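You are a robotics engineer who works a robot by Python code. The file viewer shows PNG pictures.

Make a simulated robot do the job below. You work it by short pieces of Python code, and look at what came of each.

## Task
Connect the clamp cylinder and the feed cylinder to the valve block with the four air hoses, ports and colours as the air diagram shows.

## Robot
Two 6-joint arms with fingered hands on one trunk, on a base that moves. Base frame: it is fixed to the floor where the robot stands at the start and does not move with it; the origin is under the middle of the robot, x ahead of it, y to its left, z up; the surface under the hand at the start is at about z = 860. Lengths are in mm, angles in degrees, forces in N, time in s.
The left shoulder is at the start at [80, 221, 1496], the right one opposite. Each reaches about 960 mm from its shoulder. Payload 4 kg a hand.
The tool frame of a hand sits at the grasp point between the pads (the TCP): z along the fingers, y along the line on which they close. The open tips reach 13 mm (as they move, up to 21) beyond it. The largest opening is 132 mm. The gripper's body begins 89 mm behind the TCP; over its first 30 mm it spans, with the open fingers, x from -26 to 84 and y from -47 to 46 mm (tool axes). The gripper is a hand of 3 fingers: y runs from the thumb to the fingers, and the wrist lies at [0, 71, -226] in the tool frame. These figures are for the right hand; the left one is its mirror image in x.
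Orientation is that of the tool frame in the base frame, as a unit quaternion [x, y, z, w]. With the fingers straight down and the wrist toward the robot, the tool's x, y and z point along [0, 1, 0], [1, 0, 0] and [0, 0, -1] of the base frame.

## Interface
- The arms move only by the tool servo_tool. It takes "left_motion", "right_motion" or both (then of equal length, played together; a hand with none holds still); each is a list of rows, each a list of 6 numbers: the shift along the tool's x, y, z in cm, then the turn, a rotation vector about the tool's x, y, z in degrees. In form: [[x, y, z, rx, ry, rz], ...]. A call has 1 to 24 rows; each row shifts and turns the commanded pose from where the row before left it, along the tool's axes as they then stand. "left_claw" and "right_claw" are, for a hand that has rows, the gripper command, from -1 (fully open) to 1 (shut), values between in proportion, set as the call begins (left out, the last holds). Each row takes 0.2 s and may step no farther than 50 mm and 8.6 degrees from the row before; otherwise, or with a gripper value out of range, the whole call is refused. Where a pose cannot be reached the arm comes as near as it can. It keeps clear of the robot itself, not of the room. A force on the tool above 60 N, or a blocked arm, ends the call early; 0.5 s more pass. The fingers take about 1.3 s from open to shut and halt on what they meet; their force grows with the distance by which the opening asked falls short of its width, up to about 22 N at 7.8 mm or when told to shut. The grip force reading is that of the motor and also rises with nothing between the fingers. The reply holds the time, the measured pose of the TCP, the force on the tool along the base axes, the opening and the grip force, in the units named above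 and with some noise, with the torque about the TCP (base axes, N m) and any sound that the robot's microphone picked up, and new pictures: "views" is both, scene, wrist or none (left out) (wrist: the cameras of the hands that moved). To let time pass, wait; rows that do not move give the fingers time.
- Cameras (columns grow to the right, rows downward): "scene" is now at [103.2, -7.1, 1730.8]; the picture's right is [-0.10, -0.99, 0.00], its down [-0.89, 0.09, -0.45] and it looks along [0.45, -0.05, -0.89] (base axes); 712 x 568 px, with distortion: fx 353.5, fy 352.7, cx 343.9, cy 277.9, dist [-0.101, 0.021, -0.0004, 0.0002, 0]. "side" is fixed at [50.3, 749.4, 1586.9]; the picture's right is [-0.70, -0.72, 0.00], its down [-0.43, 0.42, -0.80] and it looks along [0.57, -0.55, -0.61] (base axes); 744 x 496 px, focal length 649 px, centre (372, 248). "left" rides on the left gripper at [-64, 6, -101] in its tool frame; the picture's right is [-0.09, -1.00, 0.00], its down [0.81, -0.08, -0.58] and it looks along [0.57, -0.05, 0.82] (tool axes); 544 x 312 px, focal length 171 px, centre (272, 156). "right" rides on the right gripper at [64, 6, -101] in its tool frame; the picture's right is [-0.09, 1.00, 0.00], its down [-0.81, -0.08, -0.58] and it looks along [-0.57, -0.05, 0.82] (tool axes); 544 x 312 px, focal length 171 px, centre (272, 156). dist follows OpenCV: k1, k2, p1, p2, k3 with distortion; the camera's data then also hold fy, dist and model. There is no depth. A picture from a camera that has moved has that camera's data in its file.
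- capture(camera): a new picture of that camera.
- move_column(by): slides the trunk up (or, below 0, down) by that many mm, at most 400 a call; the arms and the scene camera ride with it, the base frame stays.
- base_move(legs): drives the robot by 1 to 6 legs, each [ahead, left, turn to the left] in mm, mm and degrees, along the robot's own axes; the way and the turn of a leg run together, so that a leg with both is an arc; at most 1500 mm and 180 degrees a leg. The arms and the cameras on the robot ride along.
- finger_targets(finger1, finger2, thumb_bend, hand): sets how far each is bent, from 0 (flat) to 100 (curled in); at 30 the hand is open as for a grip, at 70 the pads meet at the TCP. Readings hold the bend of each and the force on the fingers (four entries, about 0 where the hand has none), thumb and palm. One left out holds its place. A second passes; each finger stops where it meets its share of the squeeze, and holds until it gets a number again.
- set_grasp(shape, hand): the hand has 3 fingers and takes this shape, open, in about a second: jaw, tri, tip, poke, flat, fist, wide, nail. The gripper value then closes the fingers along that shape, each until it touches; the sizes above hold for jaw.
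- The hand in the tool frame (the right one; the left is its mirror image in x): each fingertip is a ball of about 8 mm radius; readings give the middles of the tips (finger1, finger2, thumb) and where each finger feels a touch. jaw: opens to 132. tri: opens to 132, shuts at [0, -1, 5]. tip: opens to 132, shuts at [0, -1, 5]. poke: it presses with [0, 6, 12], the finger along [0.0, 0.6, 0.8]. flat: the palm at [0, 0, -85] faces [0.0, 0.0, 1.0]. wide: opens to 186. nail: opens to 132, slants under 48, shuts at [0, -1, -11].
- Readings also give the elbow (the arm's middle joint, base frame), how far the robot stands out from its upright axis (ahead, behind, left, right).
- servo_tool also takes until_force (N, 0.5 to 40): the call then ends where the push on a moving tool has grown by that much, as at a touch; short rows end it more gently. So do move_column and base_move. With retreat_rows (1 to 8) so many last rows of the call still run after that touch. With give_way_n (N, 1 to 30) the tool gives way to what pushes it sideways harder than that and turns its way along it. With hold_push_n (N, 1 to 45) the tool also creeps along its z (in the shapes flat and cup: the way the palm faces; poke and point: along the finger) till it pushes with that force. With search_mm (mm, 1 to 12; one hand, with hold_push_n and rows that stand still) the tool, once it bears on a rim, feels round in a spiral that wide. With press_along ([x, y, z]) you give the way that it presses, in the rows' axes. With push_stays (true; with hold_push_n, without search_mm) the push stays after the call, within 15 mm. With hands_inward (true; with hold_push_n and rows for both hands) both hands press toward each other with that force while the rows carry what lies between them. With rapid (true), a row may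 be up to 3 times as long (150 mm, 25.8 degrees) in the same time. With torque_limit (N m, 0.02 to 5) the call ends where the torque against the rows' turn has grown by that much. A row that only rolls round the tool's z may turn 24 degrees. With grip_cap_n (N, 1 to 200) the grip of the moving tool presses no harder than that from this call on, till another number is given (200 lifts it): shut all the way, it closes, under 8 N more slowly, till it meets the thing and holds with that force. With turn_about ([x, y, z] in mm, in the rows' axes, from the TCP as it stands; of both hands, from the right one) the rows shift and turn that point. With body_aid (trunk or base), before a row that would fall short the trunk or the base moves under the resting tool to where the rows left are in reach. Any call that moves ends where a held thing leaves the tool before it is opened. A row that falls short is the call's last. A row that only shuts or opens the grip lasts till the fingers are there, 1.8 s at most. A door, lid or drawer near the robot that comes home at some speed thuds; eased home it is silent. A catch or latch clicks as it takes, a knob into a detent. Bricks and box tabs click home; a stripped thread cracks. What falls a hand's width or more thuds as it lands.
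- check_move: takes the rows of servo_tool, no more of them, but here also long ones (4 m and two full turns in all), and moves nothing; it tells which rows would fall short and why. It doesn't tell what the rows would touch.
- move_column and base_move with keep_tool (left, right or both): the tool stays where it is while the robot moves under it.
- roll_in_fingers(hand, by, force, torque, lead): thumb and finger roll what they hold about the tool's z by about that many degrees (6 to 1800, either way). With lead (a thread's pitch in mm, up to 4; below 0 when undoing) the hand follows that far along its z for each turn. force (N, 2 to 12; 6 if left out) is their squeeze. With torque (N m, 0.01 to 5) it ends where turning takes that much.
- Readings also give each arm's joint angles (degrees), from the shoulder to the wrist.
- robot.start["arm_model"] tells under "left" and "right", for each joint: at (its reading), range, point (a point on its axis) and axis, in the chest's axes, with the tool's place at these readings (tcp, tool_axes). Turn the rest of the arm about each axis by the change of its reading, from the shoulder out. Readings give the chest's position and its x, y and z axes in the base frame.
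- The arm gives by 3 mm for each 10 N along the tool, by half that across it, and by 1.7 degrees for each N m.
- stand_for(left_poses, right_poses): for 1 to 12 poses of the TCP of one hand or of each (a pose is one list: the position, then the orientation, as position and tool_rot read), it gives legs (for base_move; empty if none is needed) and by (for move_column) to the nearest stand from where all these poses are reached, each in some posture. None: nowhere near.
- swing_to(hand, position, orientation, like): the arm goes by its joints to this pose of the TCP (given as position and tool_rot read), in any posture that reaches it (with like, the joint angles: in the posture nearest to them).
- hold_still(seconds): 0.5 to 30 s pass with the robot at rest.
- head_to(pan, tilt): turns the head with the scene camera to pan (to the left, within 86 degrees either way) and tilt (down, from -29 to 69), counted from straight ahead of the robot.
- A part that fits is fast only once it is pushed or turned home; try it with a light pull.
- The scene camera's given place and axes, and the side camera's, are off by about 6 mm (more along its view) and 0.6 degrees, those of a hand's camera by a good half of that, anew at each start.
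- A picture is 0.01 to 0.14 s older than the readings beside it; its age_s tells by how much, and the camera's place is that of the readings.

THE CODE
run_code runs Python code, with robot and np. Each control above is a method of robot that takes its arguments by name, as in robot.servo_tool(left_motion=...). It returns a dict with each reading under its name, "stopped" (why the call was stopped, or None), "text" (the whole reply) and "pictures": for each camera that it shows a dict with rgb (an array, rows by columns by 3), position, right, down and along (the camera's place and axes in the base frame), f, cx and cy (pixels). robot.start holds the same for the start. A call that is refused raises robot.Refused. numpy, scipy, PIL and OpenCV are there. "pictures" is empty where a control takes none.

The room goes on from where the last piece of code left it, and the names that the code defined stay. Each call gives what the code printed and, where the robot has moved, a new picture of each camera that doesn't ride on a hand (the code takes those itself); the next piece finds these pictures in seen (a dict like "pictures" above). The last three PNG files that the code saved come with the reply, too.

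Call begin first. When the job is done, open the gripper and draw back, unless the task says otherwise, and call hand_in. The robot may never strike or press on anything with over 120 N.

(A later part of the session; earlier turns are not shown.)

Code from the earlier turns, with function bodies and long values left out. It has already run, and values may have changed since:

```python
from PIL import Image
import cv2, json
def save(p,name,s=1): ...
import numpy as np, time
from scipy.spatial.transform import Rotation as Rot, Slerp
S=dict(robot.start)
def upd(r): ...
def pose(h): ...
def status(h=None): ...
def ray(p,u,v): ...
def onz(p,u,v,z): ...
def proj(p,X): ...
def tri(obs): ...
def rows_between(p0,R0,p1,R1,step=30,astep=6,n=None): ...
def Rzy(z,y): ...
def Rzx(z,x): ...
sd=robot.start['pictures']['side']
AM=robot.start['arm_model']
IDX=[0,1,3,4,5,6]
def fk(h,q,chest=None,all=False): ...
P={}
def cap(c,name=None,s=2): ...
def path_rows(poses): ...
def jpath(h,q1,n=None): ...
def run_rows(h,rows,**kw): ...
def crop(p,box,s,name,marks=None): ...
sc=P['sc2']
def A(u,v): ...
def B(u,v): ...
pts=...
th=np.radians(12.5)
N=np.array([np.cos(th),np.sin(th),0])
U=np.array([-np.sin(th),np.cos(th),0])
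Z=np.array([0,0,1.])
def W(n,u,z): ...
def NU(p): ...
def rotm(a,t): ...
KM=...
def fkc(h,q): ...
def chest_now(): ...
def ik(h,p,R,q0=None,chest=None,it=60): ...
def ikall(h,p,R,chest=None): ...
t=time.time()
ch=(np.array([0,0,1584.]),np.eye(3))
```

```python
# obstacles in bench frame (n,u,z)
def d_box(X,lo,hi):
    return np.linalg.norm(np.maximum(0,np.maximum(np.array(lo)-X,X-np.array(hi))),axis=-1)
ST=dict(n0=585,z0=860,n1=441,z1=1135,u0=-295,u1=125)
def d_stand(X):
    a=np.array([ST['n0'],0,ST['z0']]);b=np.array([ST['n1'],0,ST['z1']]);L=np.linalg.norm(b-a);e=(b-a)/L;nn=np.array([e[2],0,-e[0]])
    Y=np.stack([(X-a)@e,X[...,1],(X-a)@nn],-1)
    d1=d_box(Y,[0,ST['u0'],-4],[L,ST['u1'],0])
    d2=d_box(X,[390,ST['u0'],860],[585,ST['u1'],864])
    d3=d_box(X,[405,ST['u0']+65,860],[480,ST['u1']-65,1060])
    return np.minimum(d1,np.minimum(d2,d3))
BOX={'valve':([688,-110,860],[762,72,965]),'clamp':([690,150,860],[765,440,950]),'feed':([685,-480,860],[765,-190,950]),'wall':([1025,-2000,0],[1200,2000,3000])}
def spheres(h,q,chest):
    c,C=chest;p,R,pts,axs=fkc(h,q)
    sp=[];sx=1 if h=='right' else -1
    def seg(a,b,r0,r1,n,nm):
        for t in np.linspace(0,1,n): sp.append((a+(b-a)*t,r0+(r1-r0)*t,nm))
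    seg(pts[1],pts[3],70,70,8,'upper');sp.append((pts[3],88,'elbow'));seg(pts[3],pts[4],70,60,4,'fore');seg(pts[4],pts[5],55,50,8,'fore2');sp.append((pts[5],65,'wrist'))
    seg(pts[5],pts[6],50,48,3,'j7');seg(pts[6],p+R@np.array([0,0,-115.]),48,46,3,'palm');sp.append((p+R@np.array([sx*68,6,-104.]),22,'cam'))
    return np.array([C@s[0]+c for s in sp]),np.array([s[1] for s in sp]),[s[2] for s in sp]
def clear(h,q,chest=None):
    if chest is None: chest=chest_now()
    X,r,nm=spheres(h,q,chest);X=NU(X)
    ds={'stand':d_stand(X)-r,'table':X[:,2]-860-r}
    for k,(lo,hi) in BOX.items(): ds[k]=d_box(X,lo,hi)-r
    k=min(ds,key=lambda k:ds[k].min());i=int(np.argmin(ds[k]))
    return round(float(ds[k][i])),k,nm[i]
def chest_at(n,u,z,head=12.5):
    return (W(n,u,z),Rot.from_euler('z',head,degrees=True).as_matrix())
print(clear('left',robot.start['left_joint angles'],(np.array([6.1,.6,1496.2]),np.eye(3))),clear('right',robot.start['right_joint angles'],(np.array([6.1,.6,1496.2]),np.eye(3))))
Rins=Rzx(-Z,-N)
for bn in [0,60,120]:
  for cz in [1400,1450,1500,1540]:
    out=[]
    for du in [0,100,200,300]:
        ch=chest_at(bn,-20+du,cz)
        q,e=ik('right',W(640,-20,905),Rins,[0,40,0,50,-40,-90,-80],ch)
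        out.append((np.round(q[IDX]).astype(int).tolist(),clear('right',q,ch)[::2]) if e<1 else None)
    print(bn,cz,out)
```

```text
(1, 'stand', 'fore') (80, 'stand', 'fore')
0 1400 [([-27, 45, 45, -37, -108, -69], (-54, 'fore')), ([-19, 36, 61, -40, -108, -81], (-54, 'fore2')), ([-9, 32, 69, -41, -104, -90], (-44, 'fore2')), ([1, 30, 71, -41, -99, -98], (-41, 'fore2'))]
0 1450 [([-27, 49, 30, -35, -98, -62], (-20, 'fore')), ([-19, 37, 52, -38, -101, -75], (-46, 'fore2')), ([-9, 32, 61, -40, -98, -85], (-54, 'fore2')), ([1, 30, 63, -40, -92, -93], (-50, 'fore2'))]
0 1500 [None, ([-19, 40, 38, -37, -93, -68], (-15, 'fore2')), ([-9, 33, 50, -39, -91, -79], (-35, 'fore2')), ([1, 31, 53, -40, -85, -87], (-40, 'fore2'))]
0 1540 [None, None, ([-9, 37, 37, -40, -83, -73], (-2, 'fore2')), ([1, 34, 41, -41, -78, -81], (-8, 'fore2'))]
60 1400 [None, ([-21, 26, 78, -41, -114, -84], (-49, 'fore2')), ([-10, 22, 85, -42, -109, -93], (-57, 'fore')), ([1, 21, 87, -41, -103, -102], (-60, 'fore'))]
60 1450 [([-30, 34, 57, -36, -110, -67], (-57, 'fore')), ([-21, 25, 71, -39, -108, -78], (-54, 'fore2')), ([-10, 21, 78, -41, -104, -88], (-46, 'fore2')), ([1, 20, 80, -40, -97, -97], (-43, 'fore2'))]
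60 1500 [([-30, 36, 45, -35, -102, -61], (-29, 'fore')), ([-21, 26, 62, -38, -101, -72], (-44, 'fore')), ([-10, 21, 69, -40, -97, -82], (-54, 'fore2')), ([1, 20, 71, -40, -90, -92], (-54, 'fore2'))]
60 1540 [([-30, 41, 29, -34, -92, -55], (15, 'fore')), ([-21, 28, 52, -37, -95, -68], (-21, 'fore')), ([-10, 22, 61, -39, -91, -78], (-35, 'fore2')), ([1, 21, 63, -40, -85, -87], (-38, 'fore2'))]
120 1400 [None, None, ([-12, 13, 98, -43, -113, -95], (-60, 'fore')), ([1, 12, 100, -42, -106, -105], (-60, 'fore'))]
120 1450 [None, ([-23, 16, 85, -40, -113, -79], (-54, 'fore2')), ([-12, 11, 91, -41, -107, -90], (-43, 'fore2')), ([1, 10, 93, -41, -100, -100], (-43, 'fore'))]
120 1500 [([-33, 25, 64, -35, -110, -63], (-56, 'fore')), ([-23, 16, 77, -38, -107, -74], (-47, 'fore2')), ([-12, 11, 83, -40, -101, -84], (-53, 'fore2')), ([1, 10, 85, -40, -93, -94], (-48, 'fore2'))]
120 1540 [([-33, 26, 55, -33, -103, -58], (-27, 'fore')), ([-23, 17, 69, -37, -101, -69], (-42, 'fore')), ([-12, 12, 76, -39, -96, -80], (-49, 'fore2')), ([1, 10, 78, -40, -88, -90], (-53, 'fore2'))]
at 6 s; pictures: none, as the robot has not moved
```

```python
def Rtilt(roll,pitch):
    # roll>0: wrist leans to -u ; pitch>0: wrist leans to the wall
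    return Rot.from_rotvec(N*np.radians(roll))*Rot.from_rotvec(U*np.radians(pitch))*Rins
print(NU(Rtilt(17,0).apply([0,71,-226])),NU(Rtilt(0,10).apply([0,71,-226])))
for roll,pitch in [(0,0),(17,0),(17,10),(30,0),(17,-10)]:
  for bn in [20,50,80,110,140]:
    out=[]
    for du in [0,100,200,300,400]:
        ch=chest_at(bn,-20+du,1584)
        q,e=ik('right',W(645,-20,905),Rtilt(roll,pitch),[0,40,0,50,-40,-90,-80],ch)
        out.append((np.round(q[[3,4,5]]).astype(int).tolist(),clear('right',q,ch)[::2]) if e<1 else None)
    print(roll,pitch,bn,out)
```

```text
[ -0.    1.8 236.9] [ 39.2  71.  222.6]
0 0 20 [None, None, ([20, -41, -74], (24, 'palm')), ([28, -43, -71], (24, 'palm')), ([12, -48, -59], (24, 'palm'))]
0 0 50 [None, ([25, -37, -82], (24, 'palm')), ([42, -40, -82], (8, 'fore2')), ([45, -41, -76], (2, 'fore2')), ([40, -43, -68], (11, 'fore2'))]
0 0 80 [None, ([43, -37, -89], (9, 'fore')), ([54, -39, -86], (-7, 'fore2')), ([56, -41, -79], (-11, 'fore2')), ([52, -42, -71], (-5, 'fore2'))]
0 0 110 [([33, -33, -91], (24, 'palm')), ([54, -36, -93], (-7, 'fore')), ([62, -39, -88], (-17, 'fore2')), ([65, -41, -81], (-21, 'fore2')), ([61, -41, -73], (-16, 'fore2'))]
0 0 140 [([46, -32, -97], (7, 'fore')), ([62, -36, -96], (-18, 'fore')), ([70, -39, -90], (-24, 'fore2')), ([72, -40, -82], (-27, 'fore2')), ([69, -41, -74], (-22, 'fore2'))]
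17 0 20 [None, ([24, -24, -71], (20, 'palm')), ([35, -24, -72], (20, 'palm')), ([31, -25, -67], (20, 'palm')), None]
17 0 50 [([21, -22, -74], (20, 'palm')), ([43, -23, -79], (13, 'fore2')), ([49, -24, -77], (4, 'fore2')), ([47, -24, -72], (7, 'fore2')), ([35, -24, -64], (20, 'palm'))]
17 0 80 [([41, -21, -83], (17, 'fore')), ([54, -22, -84], (-2, 'fore2')), ([59, -23, -81], (-9, 'fore2')), ([57, -23, -76], (-6, 'fore2')), ([49, -23, -69], (6, 'fore'))]
17 0 110 [([53, -21, -87], (0, 'fore')), ([63, -22, -87], (-11, 'fore2')), ([67, -23, -83], (-17, 'fore2')), ([66, -23, -78], (-15, 'fore2')), ([58, -23, -71], (-7, 'fore'))]
17 0 140 [([61, -20, -91], (-11, 'fore')), ([70, -22, -89], (-18, 'fore')), ([74, -23, -85], (-23, 'fore2')), ([73, -23, -79], (-21, 'fore2')), ([66, -22, -73], (-16, 'fore'))]
17 10 20 [None, None, None, None, None]
17 10 50 [None, None, ([25, -24, -75], (8, 'palm')), ([18, -26, -68], (8, 'palm')), None]
17 10 80 [None, ([37, -21, -84], (8, 'palm')), ([44, -23, -83], (8, 'palm')), ([42, -25, -78], (8, 'palm')), ([27, -27, -68], (8, 'palm'))]
17 10 110 [([35, -18, -87], (8, 'palm')), ([50, -20, -89], (7, 'fore')), ([55, -23, -87], (-3, 'fore')), ([54, -24, -82], (0, 'fore')), ([44, -26, -74], (8, 'palm'))]
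17 10 140 [([48, -17, -92], (8, 'palm')), ([60, -20, -93], (-6, 'fore')), ([64, -23, -90], (-14, 'fore')), ([62, -24, -84], (-12, 'fore')), ([55, -25, -77], (3, 'fore'))]
30 0 20 [None, ([28, -11, -68], (12, 'palm')), ([31, -11, -67], (13, 'palm')), ([12, -12, -56], (13, 'palm')), None]
30 0 50 [([34, -10, -72], (13, 'palm')), ([45, -10, -75], (6, 'fore2')), ([47, -10, -74], (3, 'fore2')), ([40, -10, -69], (13, 'palm')), None]
30 0 80 [([48, -10, -78], (4, 'fore')), ([56, -10, -79], (-8, 'fore2')), ([57, -10, -77], (-10, 'fore2')), ([52, -10, -73], (-2, 'fore2')), ([37, -10, -66], (12, 'palm'))]
30 0 110 [([58, -9, -81], (-9, 'fore')), ([65, -10, -82], (-17, 'fore2')), ([66, -10, -80], (-19, 'fore2')), ([61, -10, -76], (-12, 'fore2')), ([49, -10, -71], (2, 'fore'))]
30 0 140 [([65, -9, -84], (-18, 'fore')), ([72, -10, -84], (-24, 'fore2')), ([73, -10, -81], (-25, 'fore2')), ([69, -10, -78], (-20, 'fore')), ([58, -9, -73], (-11, 'fore'))]
17 -10 20 [([27, -26, -70], (18, 'cam')), ([46, -26, -73], (-3, 'fore2')), ([51, -25, -70], (-9, 'fore2')), ([49, -24, -65], (-7, 'fore2')), ([39, -23, -57], (6, 'fore2'))]
17 -10 50 [([44, -25, -77], (2, 'fore2')), ([56, -25, -77], (-14, 'fore2')), ([61, -25, -74], (-19, 'fore2')), ([59, -23, -68], (-17, 'fore2')), ([51, -22, -61], (-7, 'fore2'))]
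17 -10 80 [([54, -25, -81], (-8, 'fore2')), ([65, -25, -80], (-21, 'fore2')), ([69, -24, -76], (-25, 'fore2')), ([67, -23, -70], (-24, 'fore2')), ([60, -21, -64], (-16, 'fore2'))]
17 -10 110 [([62, -24, -84], (-14, 'fore2')), ([72, -25, -82], (-27, 'fore2')), ([75, -24, -77], (-30, 'fore2')), ([74, -23, -72], (-29, 'fore2')), ([67, -20, -66], (-21, 'fore2'))]
17 -10 140 [([69, -24, -87], (-21, 'fore2')), ([78, -25, -84], (-30, 'fore2')), ([81, -24, -78], (-33, 'fore2')), ([80, -22, -72], (-32, 'fore2')), ([74, -19, -67], (-25, 'fore2'))]
at 6 s; pictures: none, as the robot has not moved
```

```python
r=upd(robot.head_to(pan=70,tilt=45));P['hl']=r['pictures']['scene'];save(P['hl'],'a.png',1.5)
r=upd(robot.head_to(pan=-60,tilt=45));P['hr']=r['pictures']['scene'];save(P['hr'],'b.png',1.5)
r=upd(robot.head_to(pan=10,tilt=60))
```

```text
at 13 s; pictures: scene, side, a.png, b.png
```

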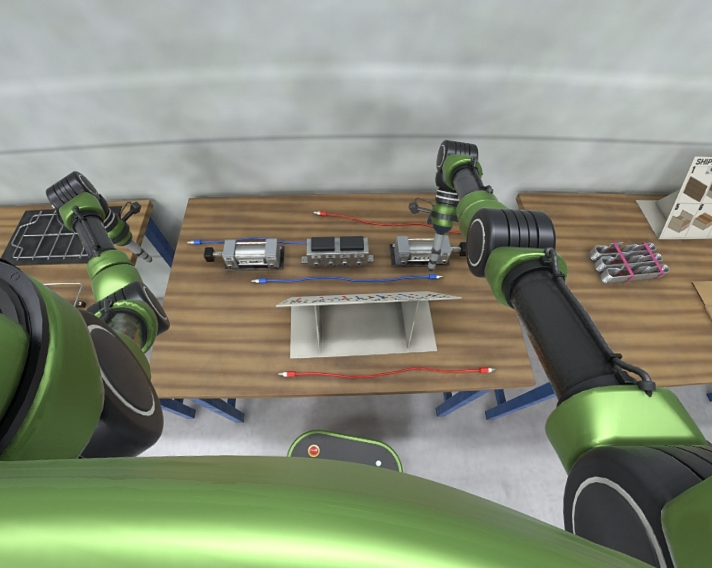

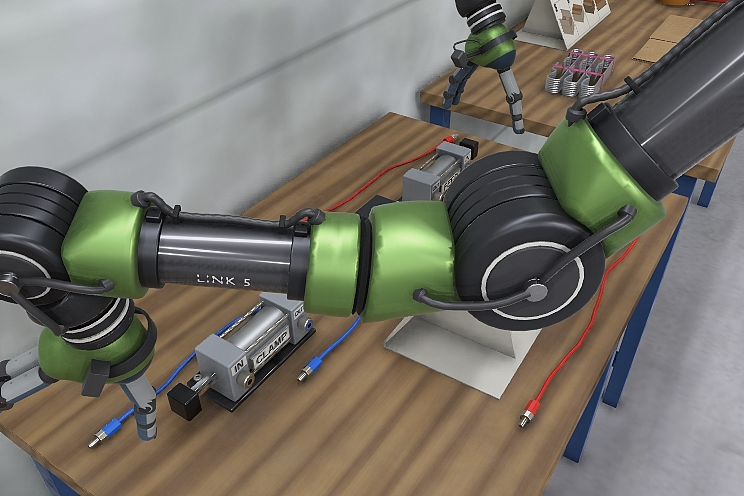

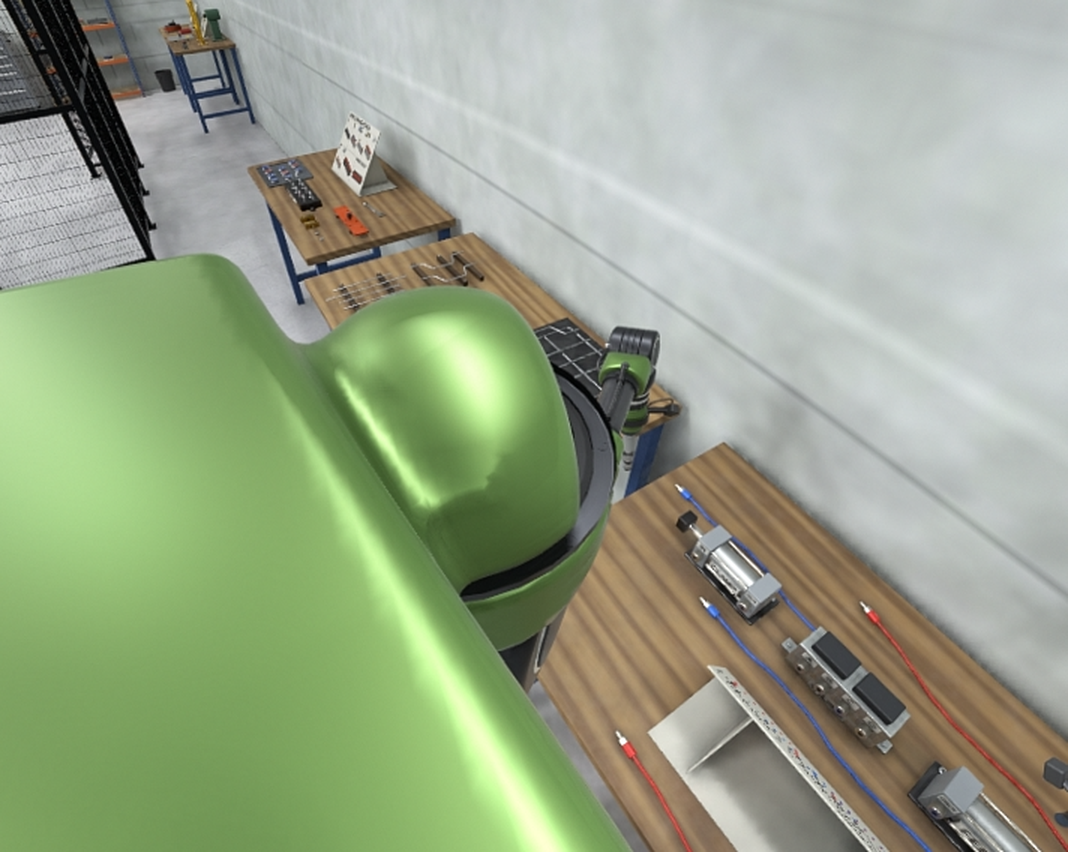

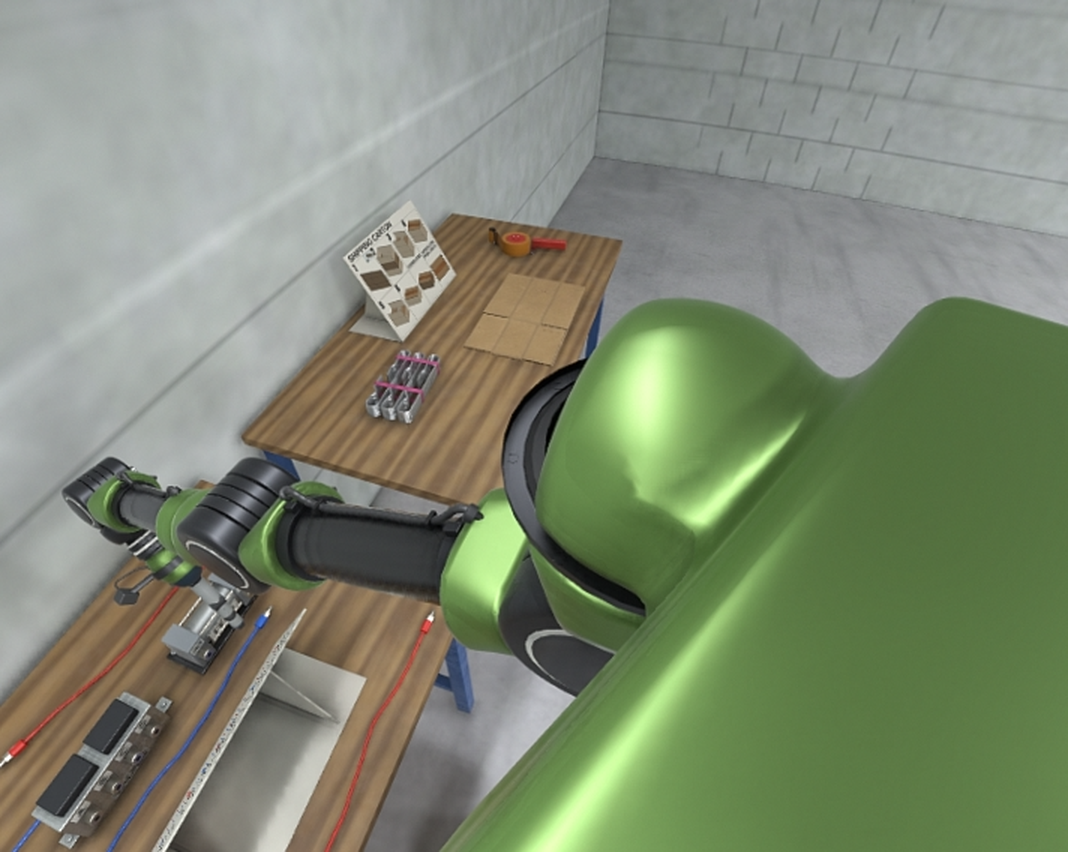

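```python
P['sc3']=seen['scene']
q=np.array([100,5,0,105,0,-100,0.])
p,R=fk('left',q);print(p,R.as_matrix()[:,2])
rows=jpath('left',q);print(len(rows));print(robot.check_move(left_motion=rows[:24])['text'])
q0=np.array(S['left_joint angles'])
print([ (np.round(fk('left',q0+(q-q0)*t)[0]).tolist()) for t in np.linspace(0,1,6)])
r=run_rows('left',rows);status()
for n,u,z,x in [(720,0,1060,U),(720,0,1060,U+N),(700,-80,1060,N),(700,-80,1020,N),(680,-80,1060,-N),(680,-80,1000,-N)]:
    for tl in [0,15]:
        Rg=Rot.from_rotvec(-U*np.radians(tl))*Rzx(-Z,x)
        q,e=ik('right',W(n,u,z),Rg);print(n,u,z,tl,q,e,clear('right',q))
```

```text
[ -11.3  746.4 1094.8] [-0.1  0.8 -0.6]
16
every row is in reach
left fingertips at the last pose, as now bent (base frame): [[-8.0, 799.0, 1149.0], [-32.0, 795.0, 1149.0], [-3.0, 702.0, 1035.0]]
[[528.0, 681.0, 1082.0], [425.0, 744.0, 1075.0], [314.0, 782.0, 1073.0], [200.0, 794.0, 1075.0], [90.0, 782.0, 1082.0], [-11.0, 746.0, 1095.0]]
left p [ -10.9  745.7 1095.5] x [-0.98, -0.17, 0.0] y [-0.11, 0.64, 0.76] z [-0.13, 0.75, -0.65] F [-0.2, 0.3, -0.7] gap 132.1 gf 0.0 q [100.3, 5.1, 0.0, 104.7, 0.2, -100.0, -0.3]
right p [ 667.3 -128.1 1075.3] x [-0.0, 1.0, -0.0] y [1.0, -0.0, -0.0] z [-0.0, -0.0, -1.0] F [1.0, 0.1, 0.6] gap 131.4 gf 0.1 q [-7.8, 60.1, 0.0, 14.4, 5.5, -114.2, 8.3]
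stopped None clock 16.5
720 0 1060 0 [ -29.3   58.6    0.    22.    10.1 -114.1   17.1] 113.02137785244935 (142, 'stand', 'palm')
720 0 1060 15 [ -30.7   56.6    0.    24.4    7.3 -101.9   18. ] 63.15853073546626 (147, 'stand', 'palm')
720 0 1060 0 [-26.2  57.7   0.   22.   30.9 -97.9  57.1] 88.03367741009139 (159, 'stand', 'palm')
720 0 1060 15 [-27.4  52.3   0.   30.1  29.4 -86.5  53.1] 34.72363816167379 (140, 'stand', 'fore')
700 -80 1060 0 [-19.2  55.3   0.   22.3  40.4 -75.4  87.1] 18.539166424000644 (149, 'stand', 'fore')
700 -80 1060 15 [-19.9  41.5   0.   46.   40.2 -71.9  84.3] 0.05431834921598863 (96, 'stand', 'fore')
700 -80 1020 0 [-19.3  52.5   0.   22.   40.2 -72.4  85.3] 34.32885147179593 (127, 'stand', 'fore2')
700 -80 1020 15 [ -24.1   63.5    0.    16.6   30.2  -63.4 -172. ] 391.8659402351873 (204, 'stand', 'fore')
680 -80 1060 0 [-31.2  55.7   0.   22.  -36.4 -91.2 -67.5] 27.512344575981174 (124, 'stand', 'cam')
680 -80 1060 15 [-32.9  45.9   0.   38.  -42.1 -87.7 -60.8] 0.015898493666989144 (109, 'stand', 'fore2')
680 -80 1000 0 [-31.2  51.6   0.   22.  -35.5 -86.9 -65. ] 50.78860981357085 (83, 'stand', 'cam')
680 -80 1000 15 [-32.9  47.7   0.   25.  -42.6 -78.5 -53.1] 9.748136193573274 (76, 'stand', 'cam')
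at 17 s; pictures: scene, side
```

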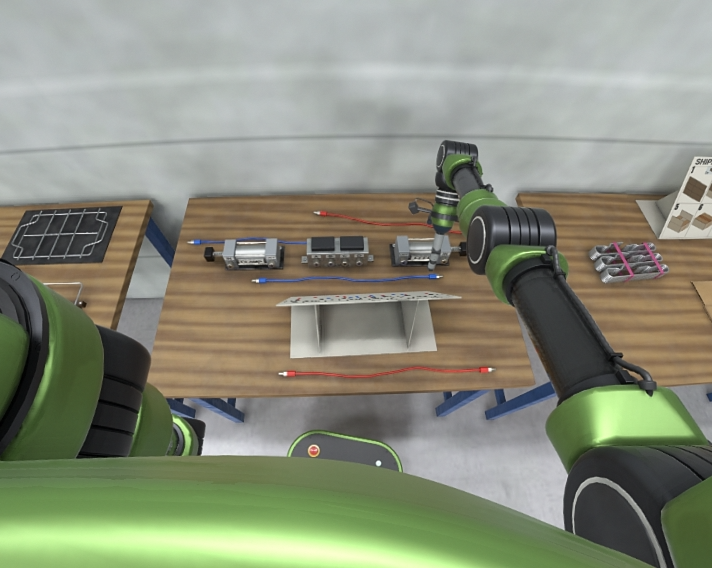

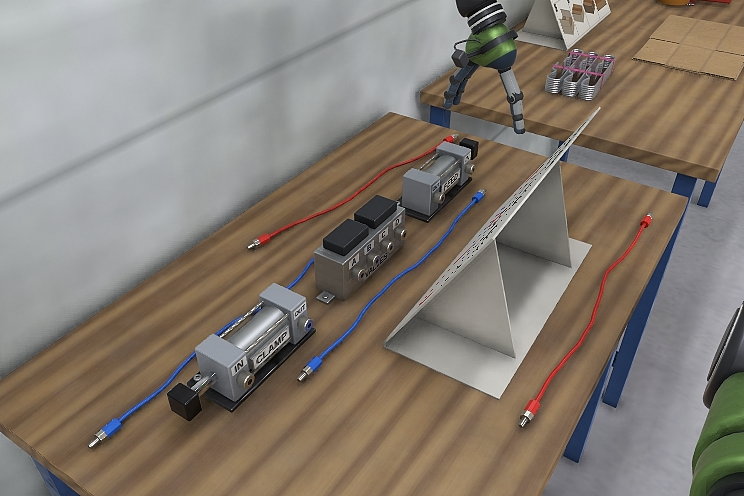

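```python
P['sd3']=seen['side'];P['sc4']=seen['scene']
q=np.array([-19.9,41.5,0,46,40.2,-71.9,84.3])
q0=np.array(S['right_joint angles'])
print([clear('right',q0+(q-q0)*t) for t in np.linspace(0,1,8)])
print([NU(fk('right',q0+(q-q0)*t)[0]).round().tolist() for t in np.linspace(0,1,8)])
rows=jpath('right',q);print(len(rows));print(robot.check_move(right_motion=rows[:24])['text'])
r=run_rows('right',rows);status('right')
cap('right','r2');
```

```text
[(142, 'stand', 'palm'), (147, 'stand', 'palm'), (147, 'stand', 'fore'), (135, 'stand', 'fore'), (124, 'stand', 'fore'), (113, 'stand', 'fore'), (104, 'stand', 'fore'), (96, 'stand', 'fore')]
[[622.0, -269.0, 1079.0], [647.0, -249.0, 1067.0], [668.0, -227.0, 1059.0], [684.0, -202.0, 1055.0], [695.0, -175.0, 1053.0], [701.0, -146.0, 1053.0], [702.0, -114.0, 1055.0], [700.0, -79.0, 1060.0]]
13
every row is in reach
right fingertips at the last pose, as now bent (base frame): [[728.0, 2.0, 1061.0], [705.0, -3.0, 1055.0], [684.0, 145.0, 1059.0]]
right p [ 699.5   72.9 1061.3] x [0.94, 0.21, 0.25] y [0.22, -0.98, 0.0] z [0.25, 0.05, -0.97] F [0.7, -0.1, 0.3] gap 131.4 gf 0.0 q [-20.0, 40.5, 0.0, 48.6, 39.7, -73.1, 85.7]
stopped None clock 19.7
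at 20 s; pictures: scene, side, r2.png
```

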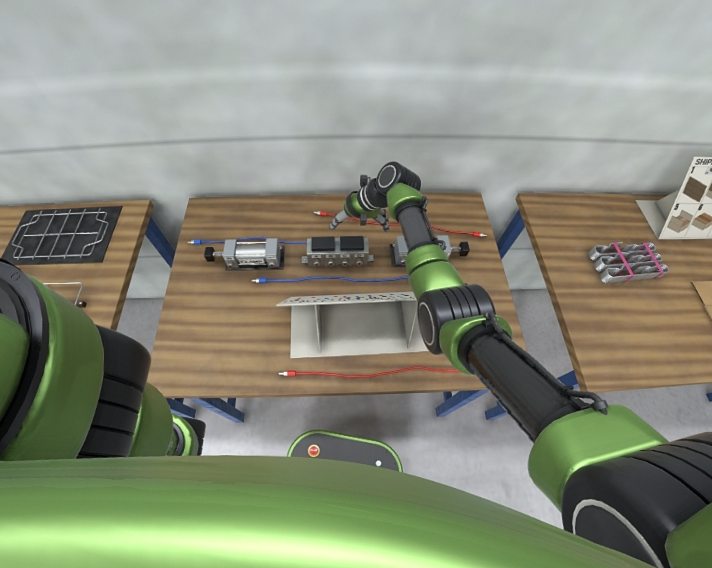

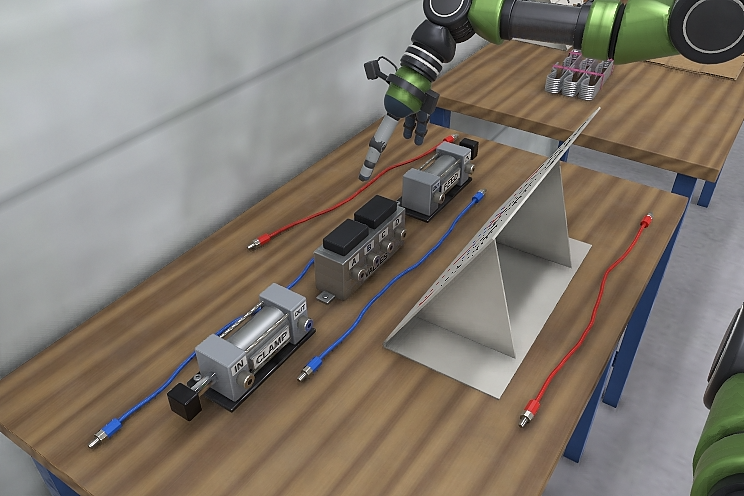

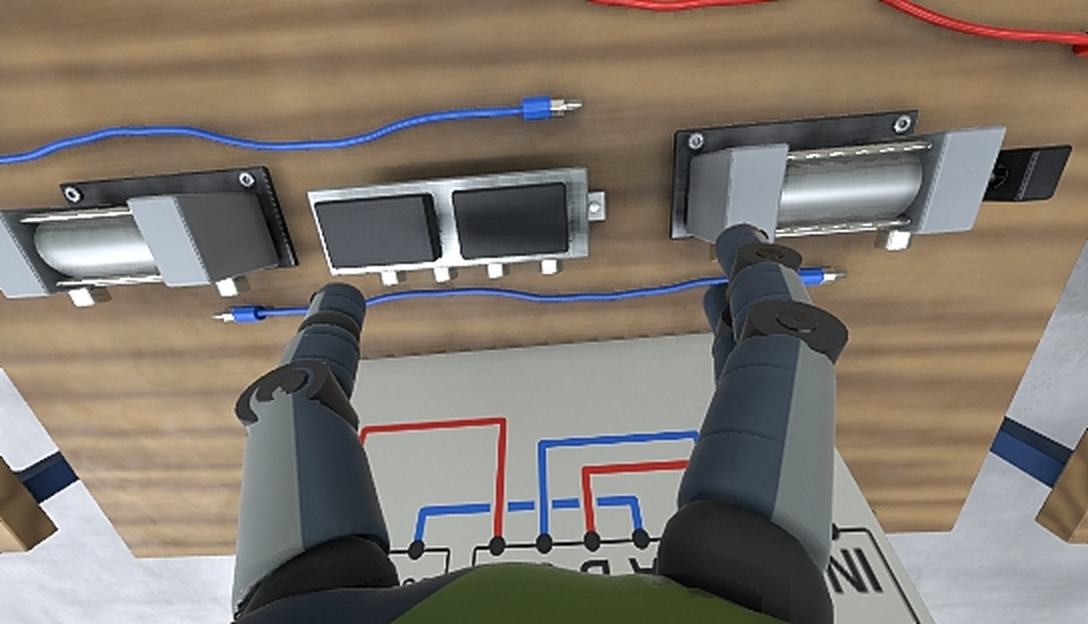

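```python
def goto(h,p,R=None,step=30,astep=6,check=True,minclear=5,**kw):
    p0,R0=pose(h)
    if R is None: R=R0
    rows=rows_between(p0,R0,np.array(p,float),R,step,astep)
    if check:
        q=np.array(S[h+'_joint angles']);n=len(rows);worst=(999,)
        for i in range(1,n+1):
            pi=p0+(p-p0)*i/n;Ri=R0*Rot.from_rotvec((R0.inv()*R).as_rotvec()*i/n)
            q,e=ik(h,pi,Ri,q);c=clear(h,q)
            if c[0]<worst[0]: worst=c
        t=robot.check_move(**{h+'_motion':rows[:24]})['text']
        if 'every row is in reach' not in t or worst[0]<minclear:
            print('NOT MOVING',worst,t,q,e); raise RuntimeError('check failed')
    return run_rows(h,rows,**kw)
for n,u,z,tl in [(600,-85,1100,-10),(580,-85,1130,-15),(590,-85,1130,-5),(570,-85,1130,-20)]:
    Rg=Rot.from_rotvec(-U*np.radians(tl))*Rzx(-Z,N)
    q,e=ik('right',W(n,u,z),Rg);print(n,u,z,tl,q,e,clear('right',q), d_stand(np.array([n,u,z])))
goto('right',W(590,-85,1130),Rot.from_rotvec(-U*np.radians(-8))*Rzx(-Z,N));status('right')
p=cap('right','r3');Image.open('r3.png').rotate(180).save('r3.png')
```

```text
600 -85 1100 -10 [-19.6  40.4   0.   55.4  41.4 -97.5 105.7] 0.013778219888196427 (106, 'stand', 'fore') 124.62120665830138
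580 -85 1130 -15 [ -19.6   40.4    0.    59.7   43.2 -104.3  112.1] 0.09499965256498215 (114, 'stand', 'fore') 120.81991355097823
590 -85 1130 -5 [ -19.9   35.1    0.    70.1   41.2 -100.7  108.9] 0.018669584306784635 (107, 'stand', 'fore') 129.67885935194317
570 -85 1130 -20 [ -19.5   42.1    0.    55.5   44.3 -106.1  114. ] 0.19755723916598603 (117, 'stand', 'fore') 111.9609677500133
right p [ 593.2   42.6 1128.6] x [0.97, 0.22, -0.13] y [0.22, -0.98, -0.0] z [-0.13, -0.03, -0.99] F [-1.0, 0.1, 0.2] gap 131.4 gf 0.1 q [-19.7, 35.6, 0.0, 69.4, 41.7, -102.3, 110.3]
stopped None clock 22.0
at 22 s; pictures: scene, side, r3.png
```

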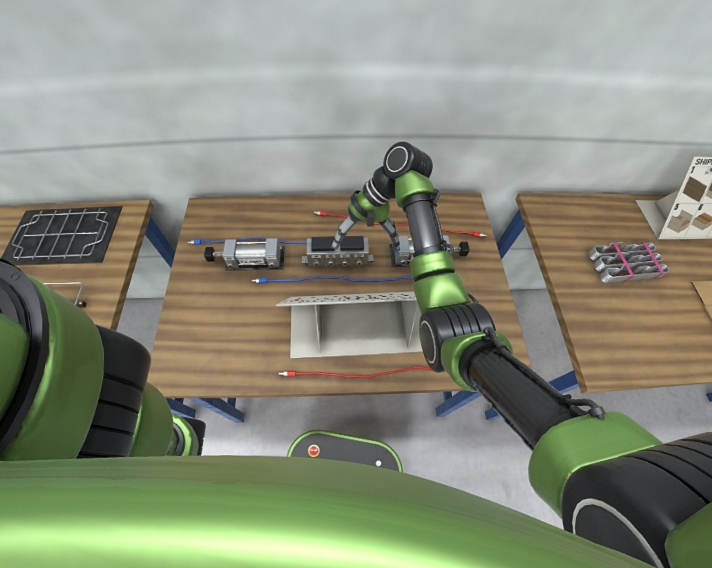

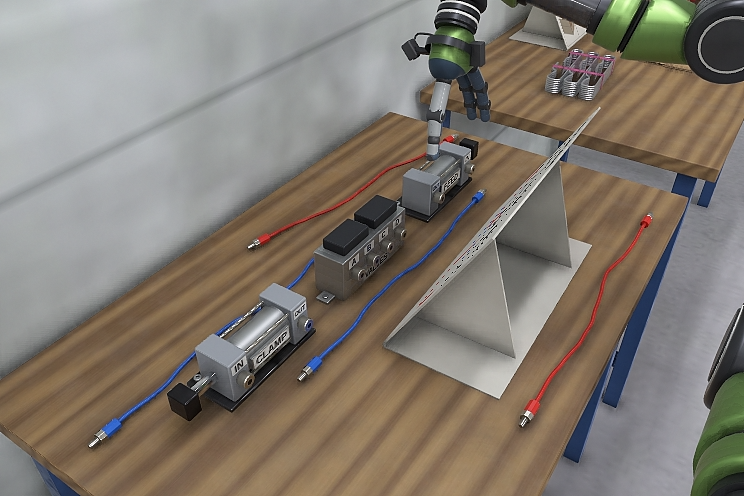

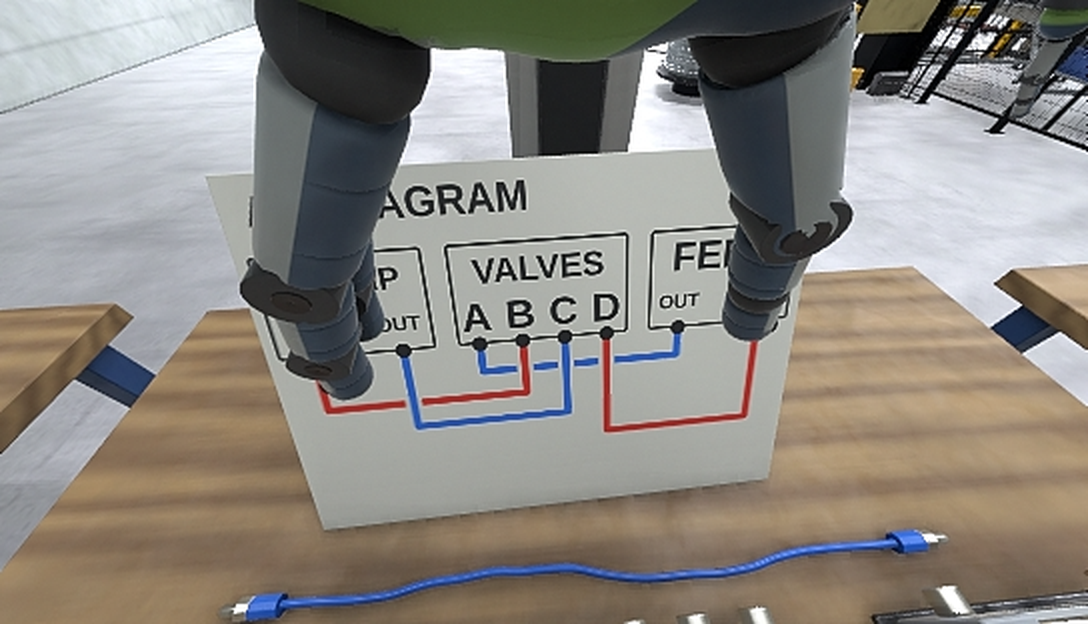

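```python
r=upd(robot.set_grasp(shape='wide',hand='right'))
p=cap('right','r4');Image.open('r4.png').rotate(180).save('r4.png')
r=upd(robot.set_grasp(shape='jaw',hand='right'))
def C3(u,v): return (P['r3'],(1088-u)/2-0.5,(624-v)/2-0.5)
def C2(nm,u,v): return (P[nm],u/2-0.5,v/2-0.5)
for k,o in dict(bl=[C3(325,530),C2('r1',508,205)],tl=[C3(206,177),C2('r1',78,541)],blue_b=[C3(222,612),C2('r1',577,247),C2('r2',846,276)],blue_a=[C3(946,538),C2('r2',214,318)]).items():
    X,e=tri(o);print(k,NU(X),e)
print(NU(onz(*C3(769,477),860)),NU(onz(*C3(325,530),860)))
```

```text
bl [ 576.4 -301.3  835.4] [0.6, 0.6]
tl [ 422.5 -298.5 1116.1] [0.3, 0.3]
blue_b [ 630.7 -357.7  851. ] [0.2, 1.1, 1.3]
blue_a [640.3 264.  859.2] [1.5, 1.5]
[576.9 134.6 860. ] [ 581.4 -287.9  860. ]
at 24 s; pictures: scene, side, r4.png
```

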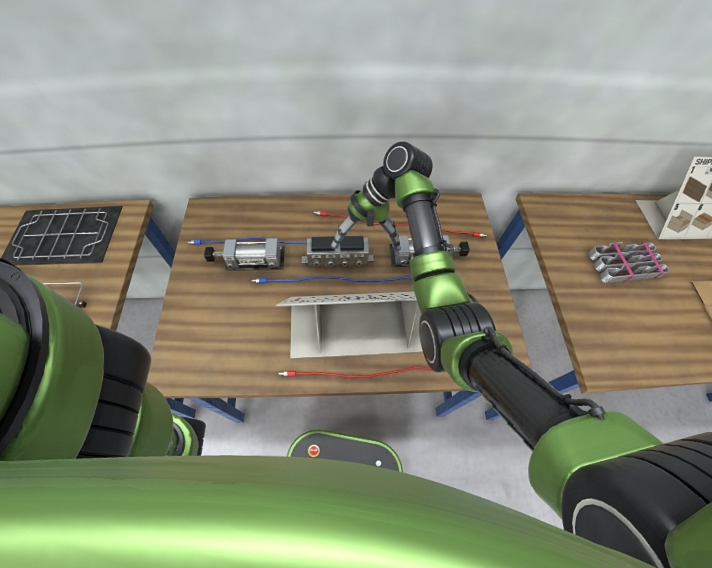

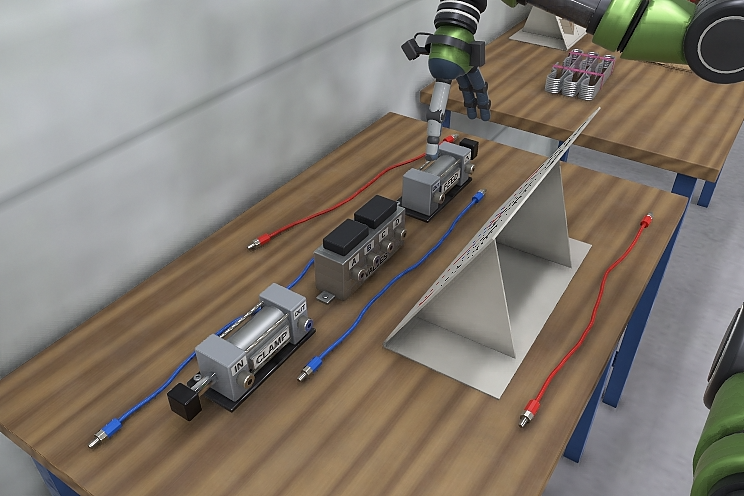

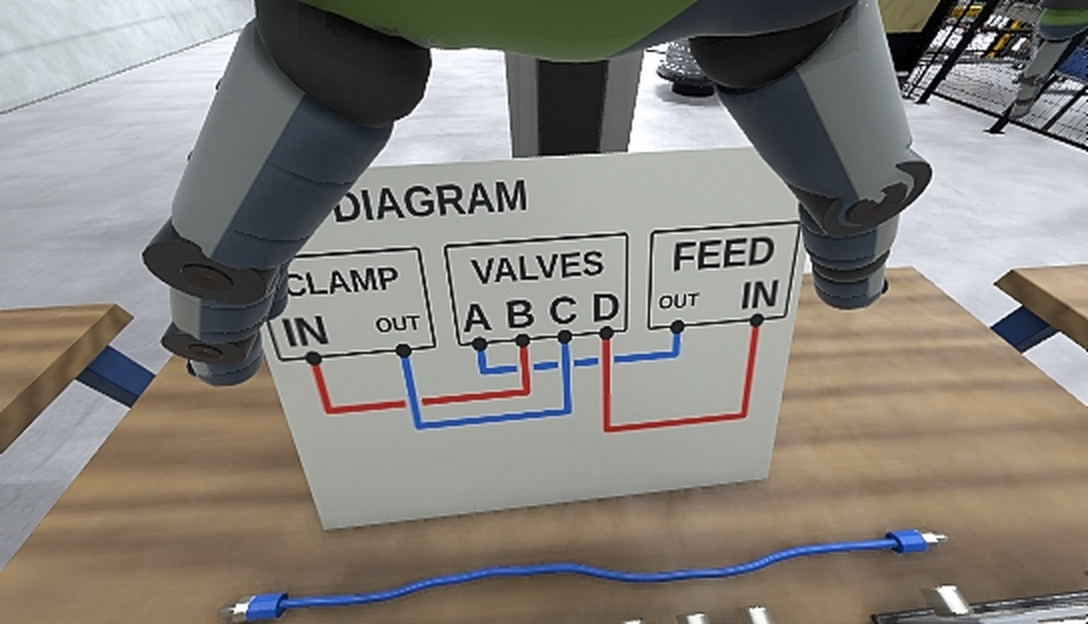

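```python
ST.update(n0=582,z0=855,n1=428,z1=1128,u0=-300,u1=135)
def base_now():
    x,y,hd=S['robot x, y, heading'];return np.array([x,y,0.]),hd
def drive_to(n,u,head=12.5,**kw):
    b,hd=base_now();d=W(n,u,0)-b;c,s=np.cos(np.radians(hd)),np.sin(np.radians(hd))
    leg=[float(c*d[0]+s*d[1]),float(-s*d[0]+c*d[1]),0.0];dh=float(head-hd)
    legs=[]
    if abs(dh)>1.0:
        legs.append([0,0,dh]);c,s=np.cos(np.radians(head)),np.sin(np.radians(head));leg=[float(c*d[0]+s*d[1]),float(-s*d[0]+c*d[1]),0.0]
    if np.hypot(leg[0],leg[1])>3: legs.append(leg)
    if not legs: return
    r=upd(robot.base_move(legs=legs,**kw));b,hd=base_now();print('base',NU(b)[:2],hd,r['stopped']);return r
drive_to(50,150)
status('right')
q,e=ik('right',W(640,-20,1020),Rins,[-9,37,0,45,-40,-83,-73]);print(q,e,clear('right',q))
q0=np.array(S['right_joint angles'])
print([clear('right',q0+(q-q0)*t) for t in np.linspace(0,1,8)])
print([NU(fk('right',q0+(q-q0)*t)[0]).round().tolist() for t in np.linspace(0,1,8)])
```

```text
base [ 48.9 151.9] 12.4 None
right p [ 584.2  332.7 1129.6] x [0.9, 0.42, -0.14] y [0.42, -0.91, 0.0] z [-0.12, -0.06, -0.99] F [-0.4, 0.2, 0.4] gap 131.8 gf 0.0 q [-19.8, 35.7, 0.0, 69.2, 41.7, -102.2, 110.3]
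stopped None clock 26.7
[ -12.6   23.3    0.    70.9  -39.6 -101.4  -83. ] 0.011261913237984672 (41, 'stand', 'fore')
[(101, 'stand', 'elbow'), (97, 'stand', 'elbow'), (89, 'stand', 'fore'), (79, 'stand', 'fore'), (68, 'stand', 'fore'), (58, 'stand', 'fore'), (49, 'stand', 'fore'), (41, 'stand', 'fore')]
[[637.0, 198.0, 1132.0], [686.0, 158.0, 1106.0], [724.0, 127.0, 1093.0], [744.0, 106.0, 1084.0], [743.0, 89.0, 1070.0], [723.0, 66.0, 1050.0], [687.0, 31.0, 1030.0], [640.0, -20.0, 1020.0]]
at 27 s; pictures: scene, side
```

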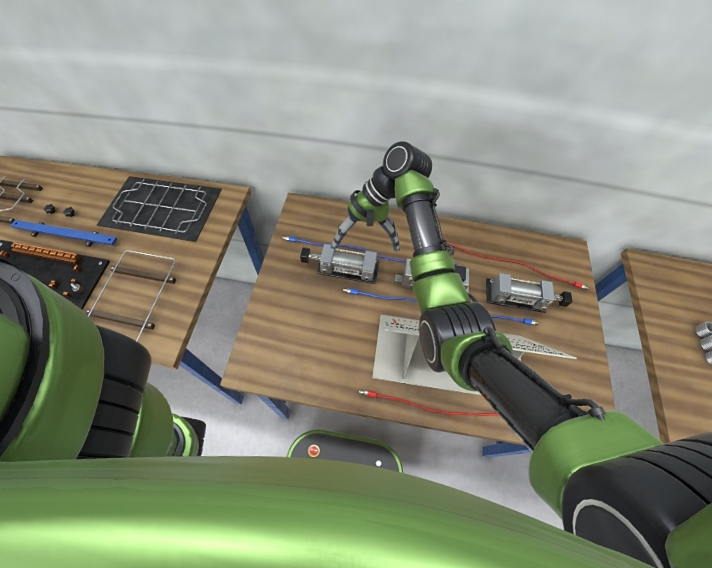

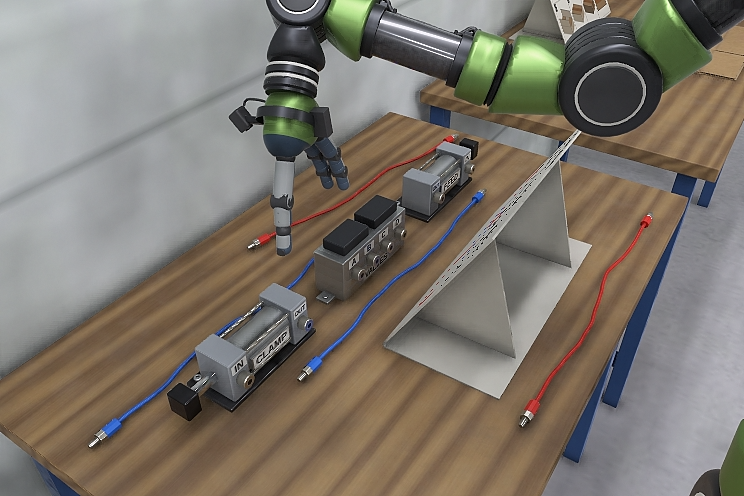

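```python
upd(robot.head_to(pan=-5,tilt=58))
rows=jpath('right',q);print(len(rows));print(robot.check_move(right_motion=rows[:24])['text'])
r=run_rows('right',rows);status('right')
SH={}
def shot(name,h='right',s=2,sv=True):
    upd(robot.hold_still(seconds=0.5))
    p=robot.capture(camera=h)['pictures'][h]
    p['tcp']=pose(h);p['base']=list(S['robot x, y, heading']);p['gap']=S[h+'_finger_gap'];p['tips']=S[h+'_fingertips']
    P[name]=p;SH[name]=p
    if sv: save(p,name+'.png',s)
    return p
p=shot('v1')
pp,R=p['tcp'];print(R.inv().apply(p['position']-pp),R.inv().apply(p['right']).round(4).tolist(),R.inv().apply(p['down']).round(4).tolist(),R.inv().apply(p['along']).round(4).tolist())
for z in [980,950,930,905]:
    q,e=ik('right',W(630,-20,z),Rins);print(z,q,e,clear('right',q))
```

```text
28
every row is in reach
right fingertips at the last pose, as now bent (base frame): [[663.0, 253.0, 1039.0], [686.0, 249.0, 1044.0], [656.0, 106.0, 1007.0]]
right p [ 628.6  117.1 1017.9] x [-0.98, -0.22, 0.01] y [-0.22, 0.98, -0.0] z [-0.01, -0.0, -1.0] F [-0.5, 1.0, -0.4] gap 131.8 gf 0.1 q [-12.9, 22.6, 0.0, 72.2, -39.9, -102.1, -83.3]
stopped None clock 35.0
[  63.2    7.4 -100.5] [-0.0933, 0.9956, 0.0007] [-0.814, -0.0759, -0.5758] [-0.5732, -0.0542, 0.8176]
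980 [-13.   22.3   0.   65.9 -39.  -97.  -78.8] 0.026439136624759083 (28, 'stand', 'fore')
950 [-13.   23.4   0.   59.1 -38.7 -92.6 -75.3] 0.19160471167184973 (20, 'stand', 'fore2')
930 [-13.   24.6   0.   53.7 -38.7 -89.4 -72.6] 0.00802668753344005 (14, 'stand', 'fore2')
905 [-13.   26.8   0.   45.8 -38.9 -84.8 -69. ] 0.04512191125185131 (10, 'stand', 'fore2')
at 36 s; pictures: scene, side, v1.png
```

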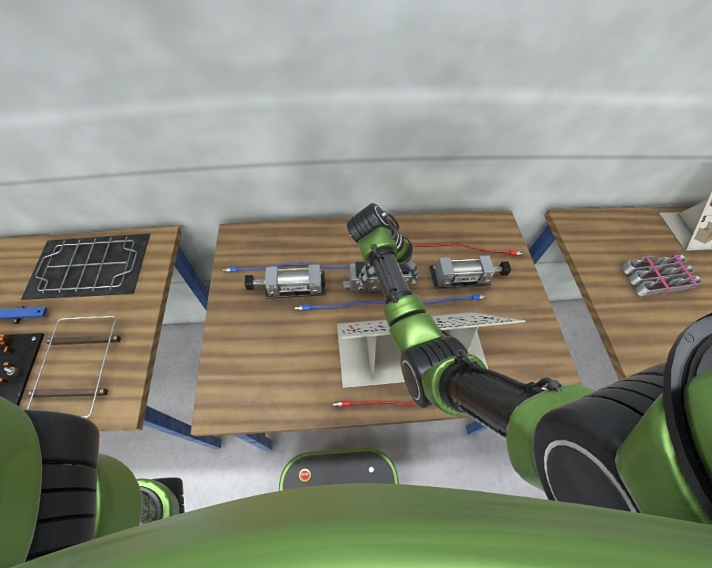

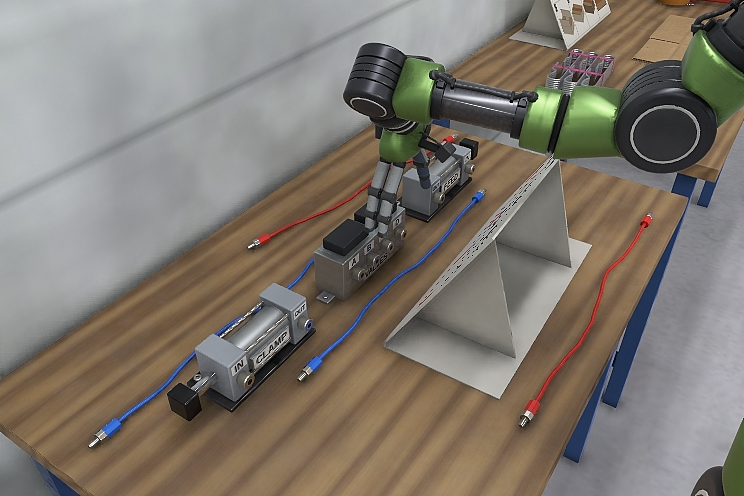

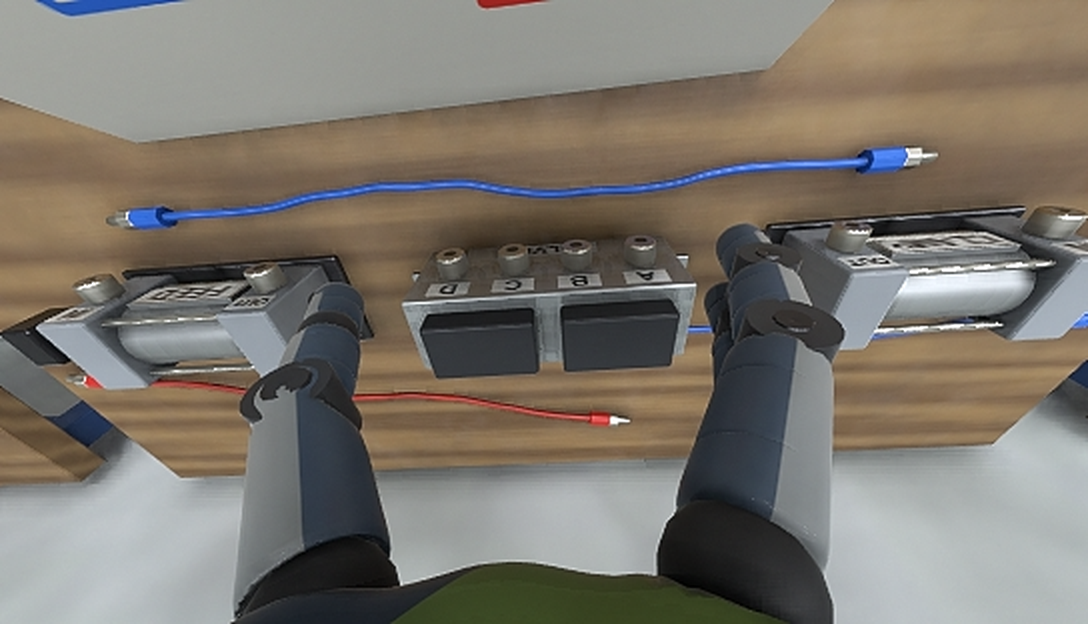

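```python
goto('right',W(635,-20,950),Rins);shot('v2');status('right')
goto('right',W(635,70,950),Rins);shot('v3');
goto('right',W(635,-120,950),Rins);shot('v4');status('right')
```

```text
right p [625.7 120.5 950.3] x [-0.98, -0.22, -0.0] y [-0.22, 0.98, 0.0] z [0.0, 0.0, -1.0] F [-0.6, -0.6, 0.5] gap 131.8 gf 0.1 q [-13.2, 23.3, 0.0, 60.0, -38.6, -93.0, -75.3]
stopped None clock 37.2
right p [645.6  19.8 950.1] x [-0.98, -0.22, -0.0] y [-0.22, 0.98, 0.0] z [0.0, 0.0, -1.0] F [0.0, 0.1, -0.1] gap 131.8 gf 0.1 q [-2.0, 20.6, 0.0, 63.7, -39.9, -86.9, -84.6]
stopped None clock 41.1
at 41 s; pictures: scene, side, v2.png, v3.png, v4.png
```

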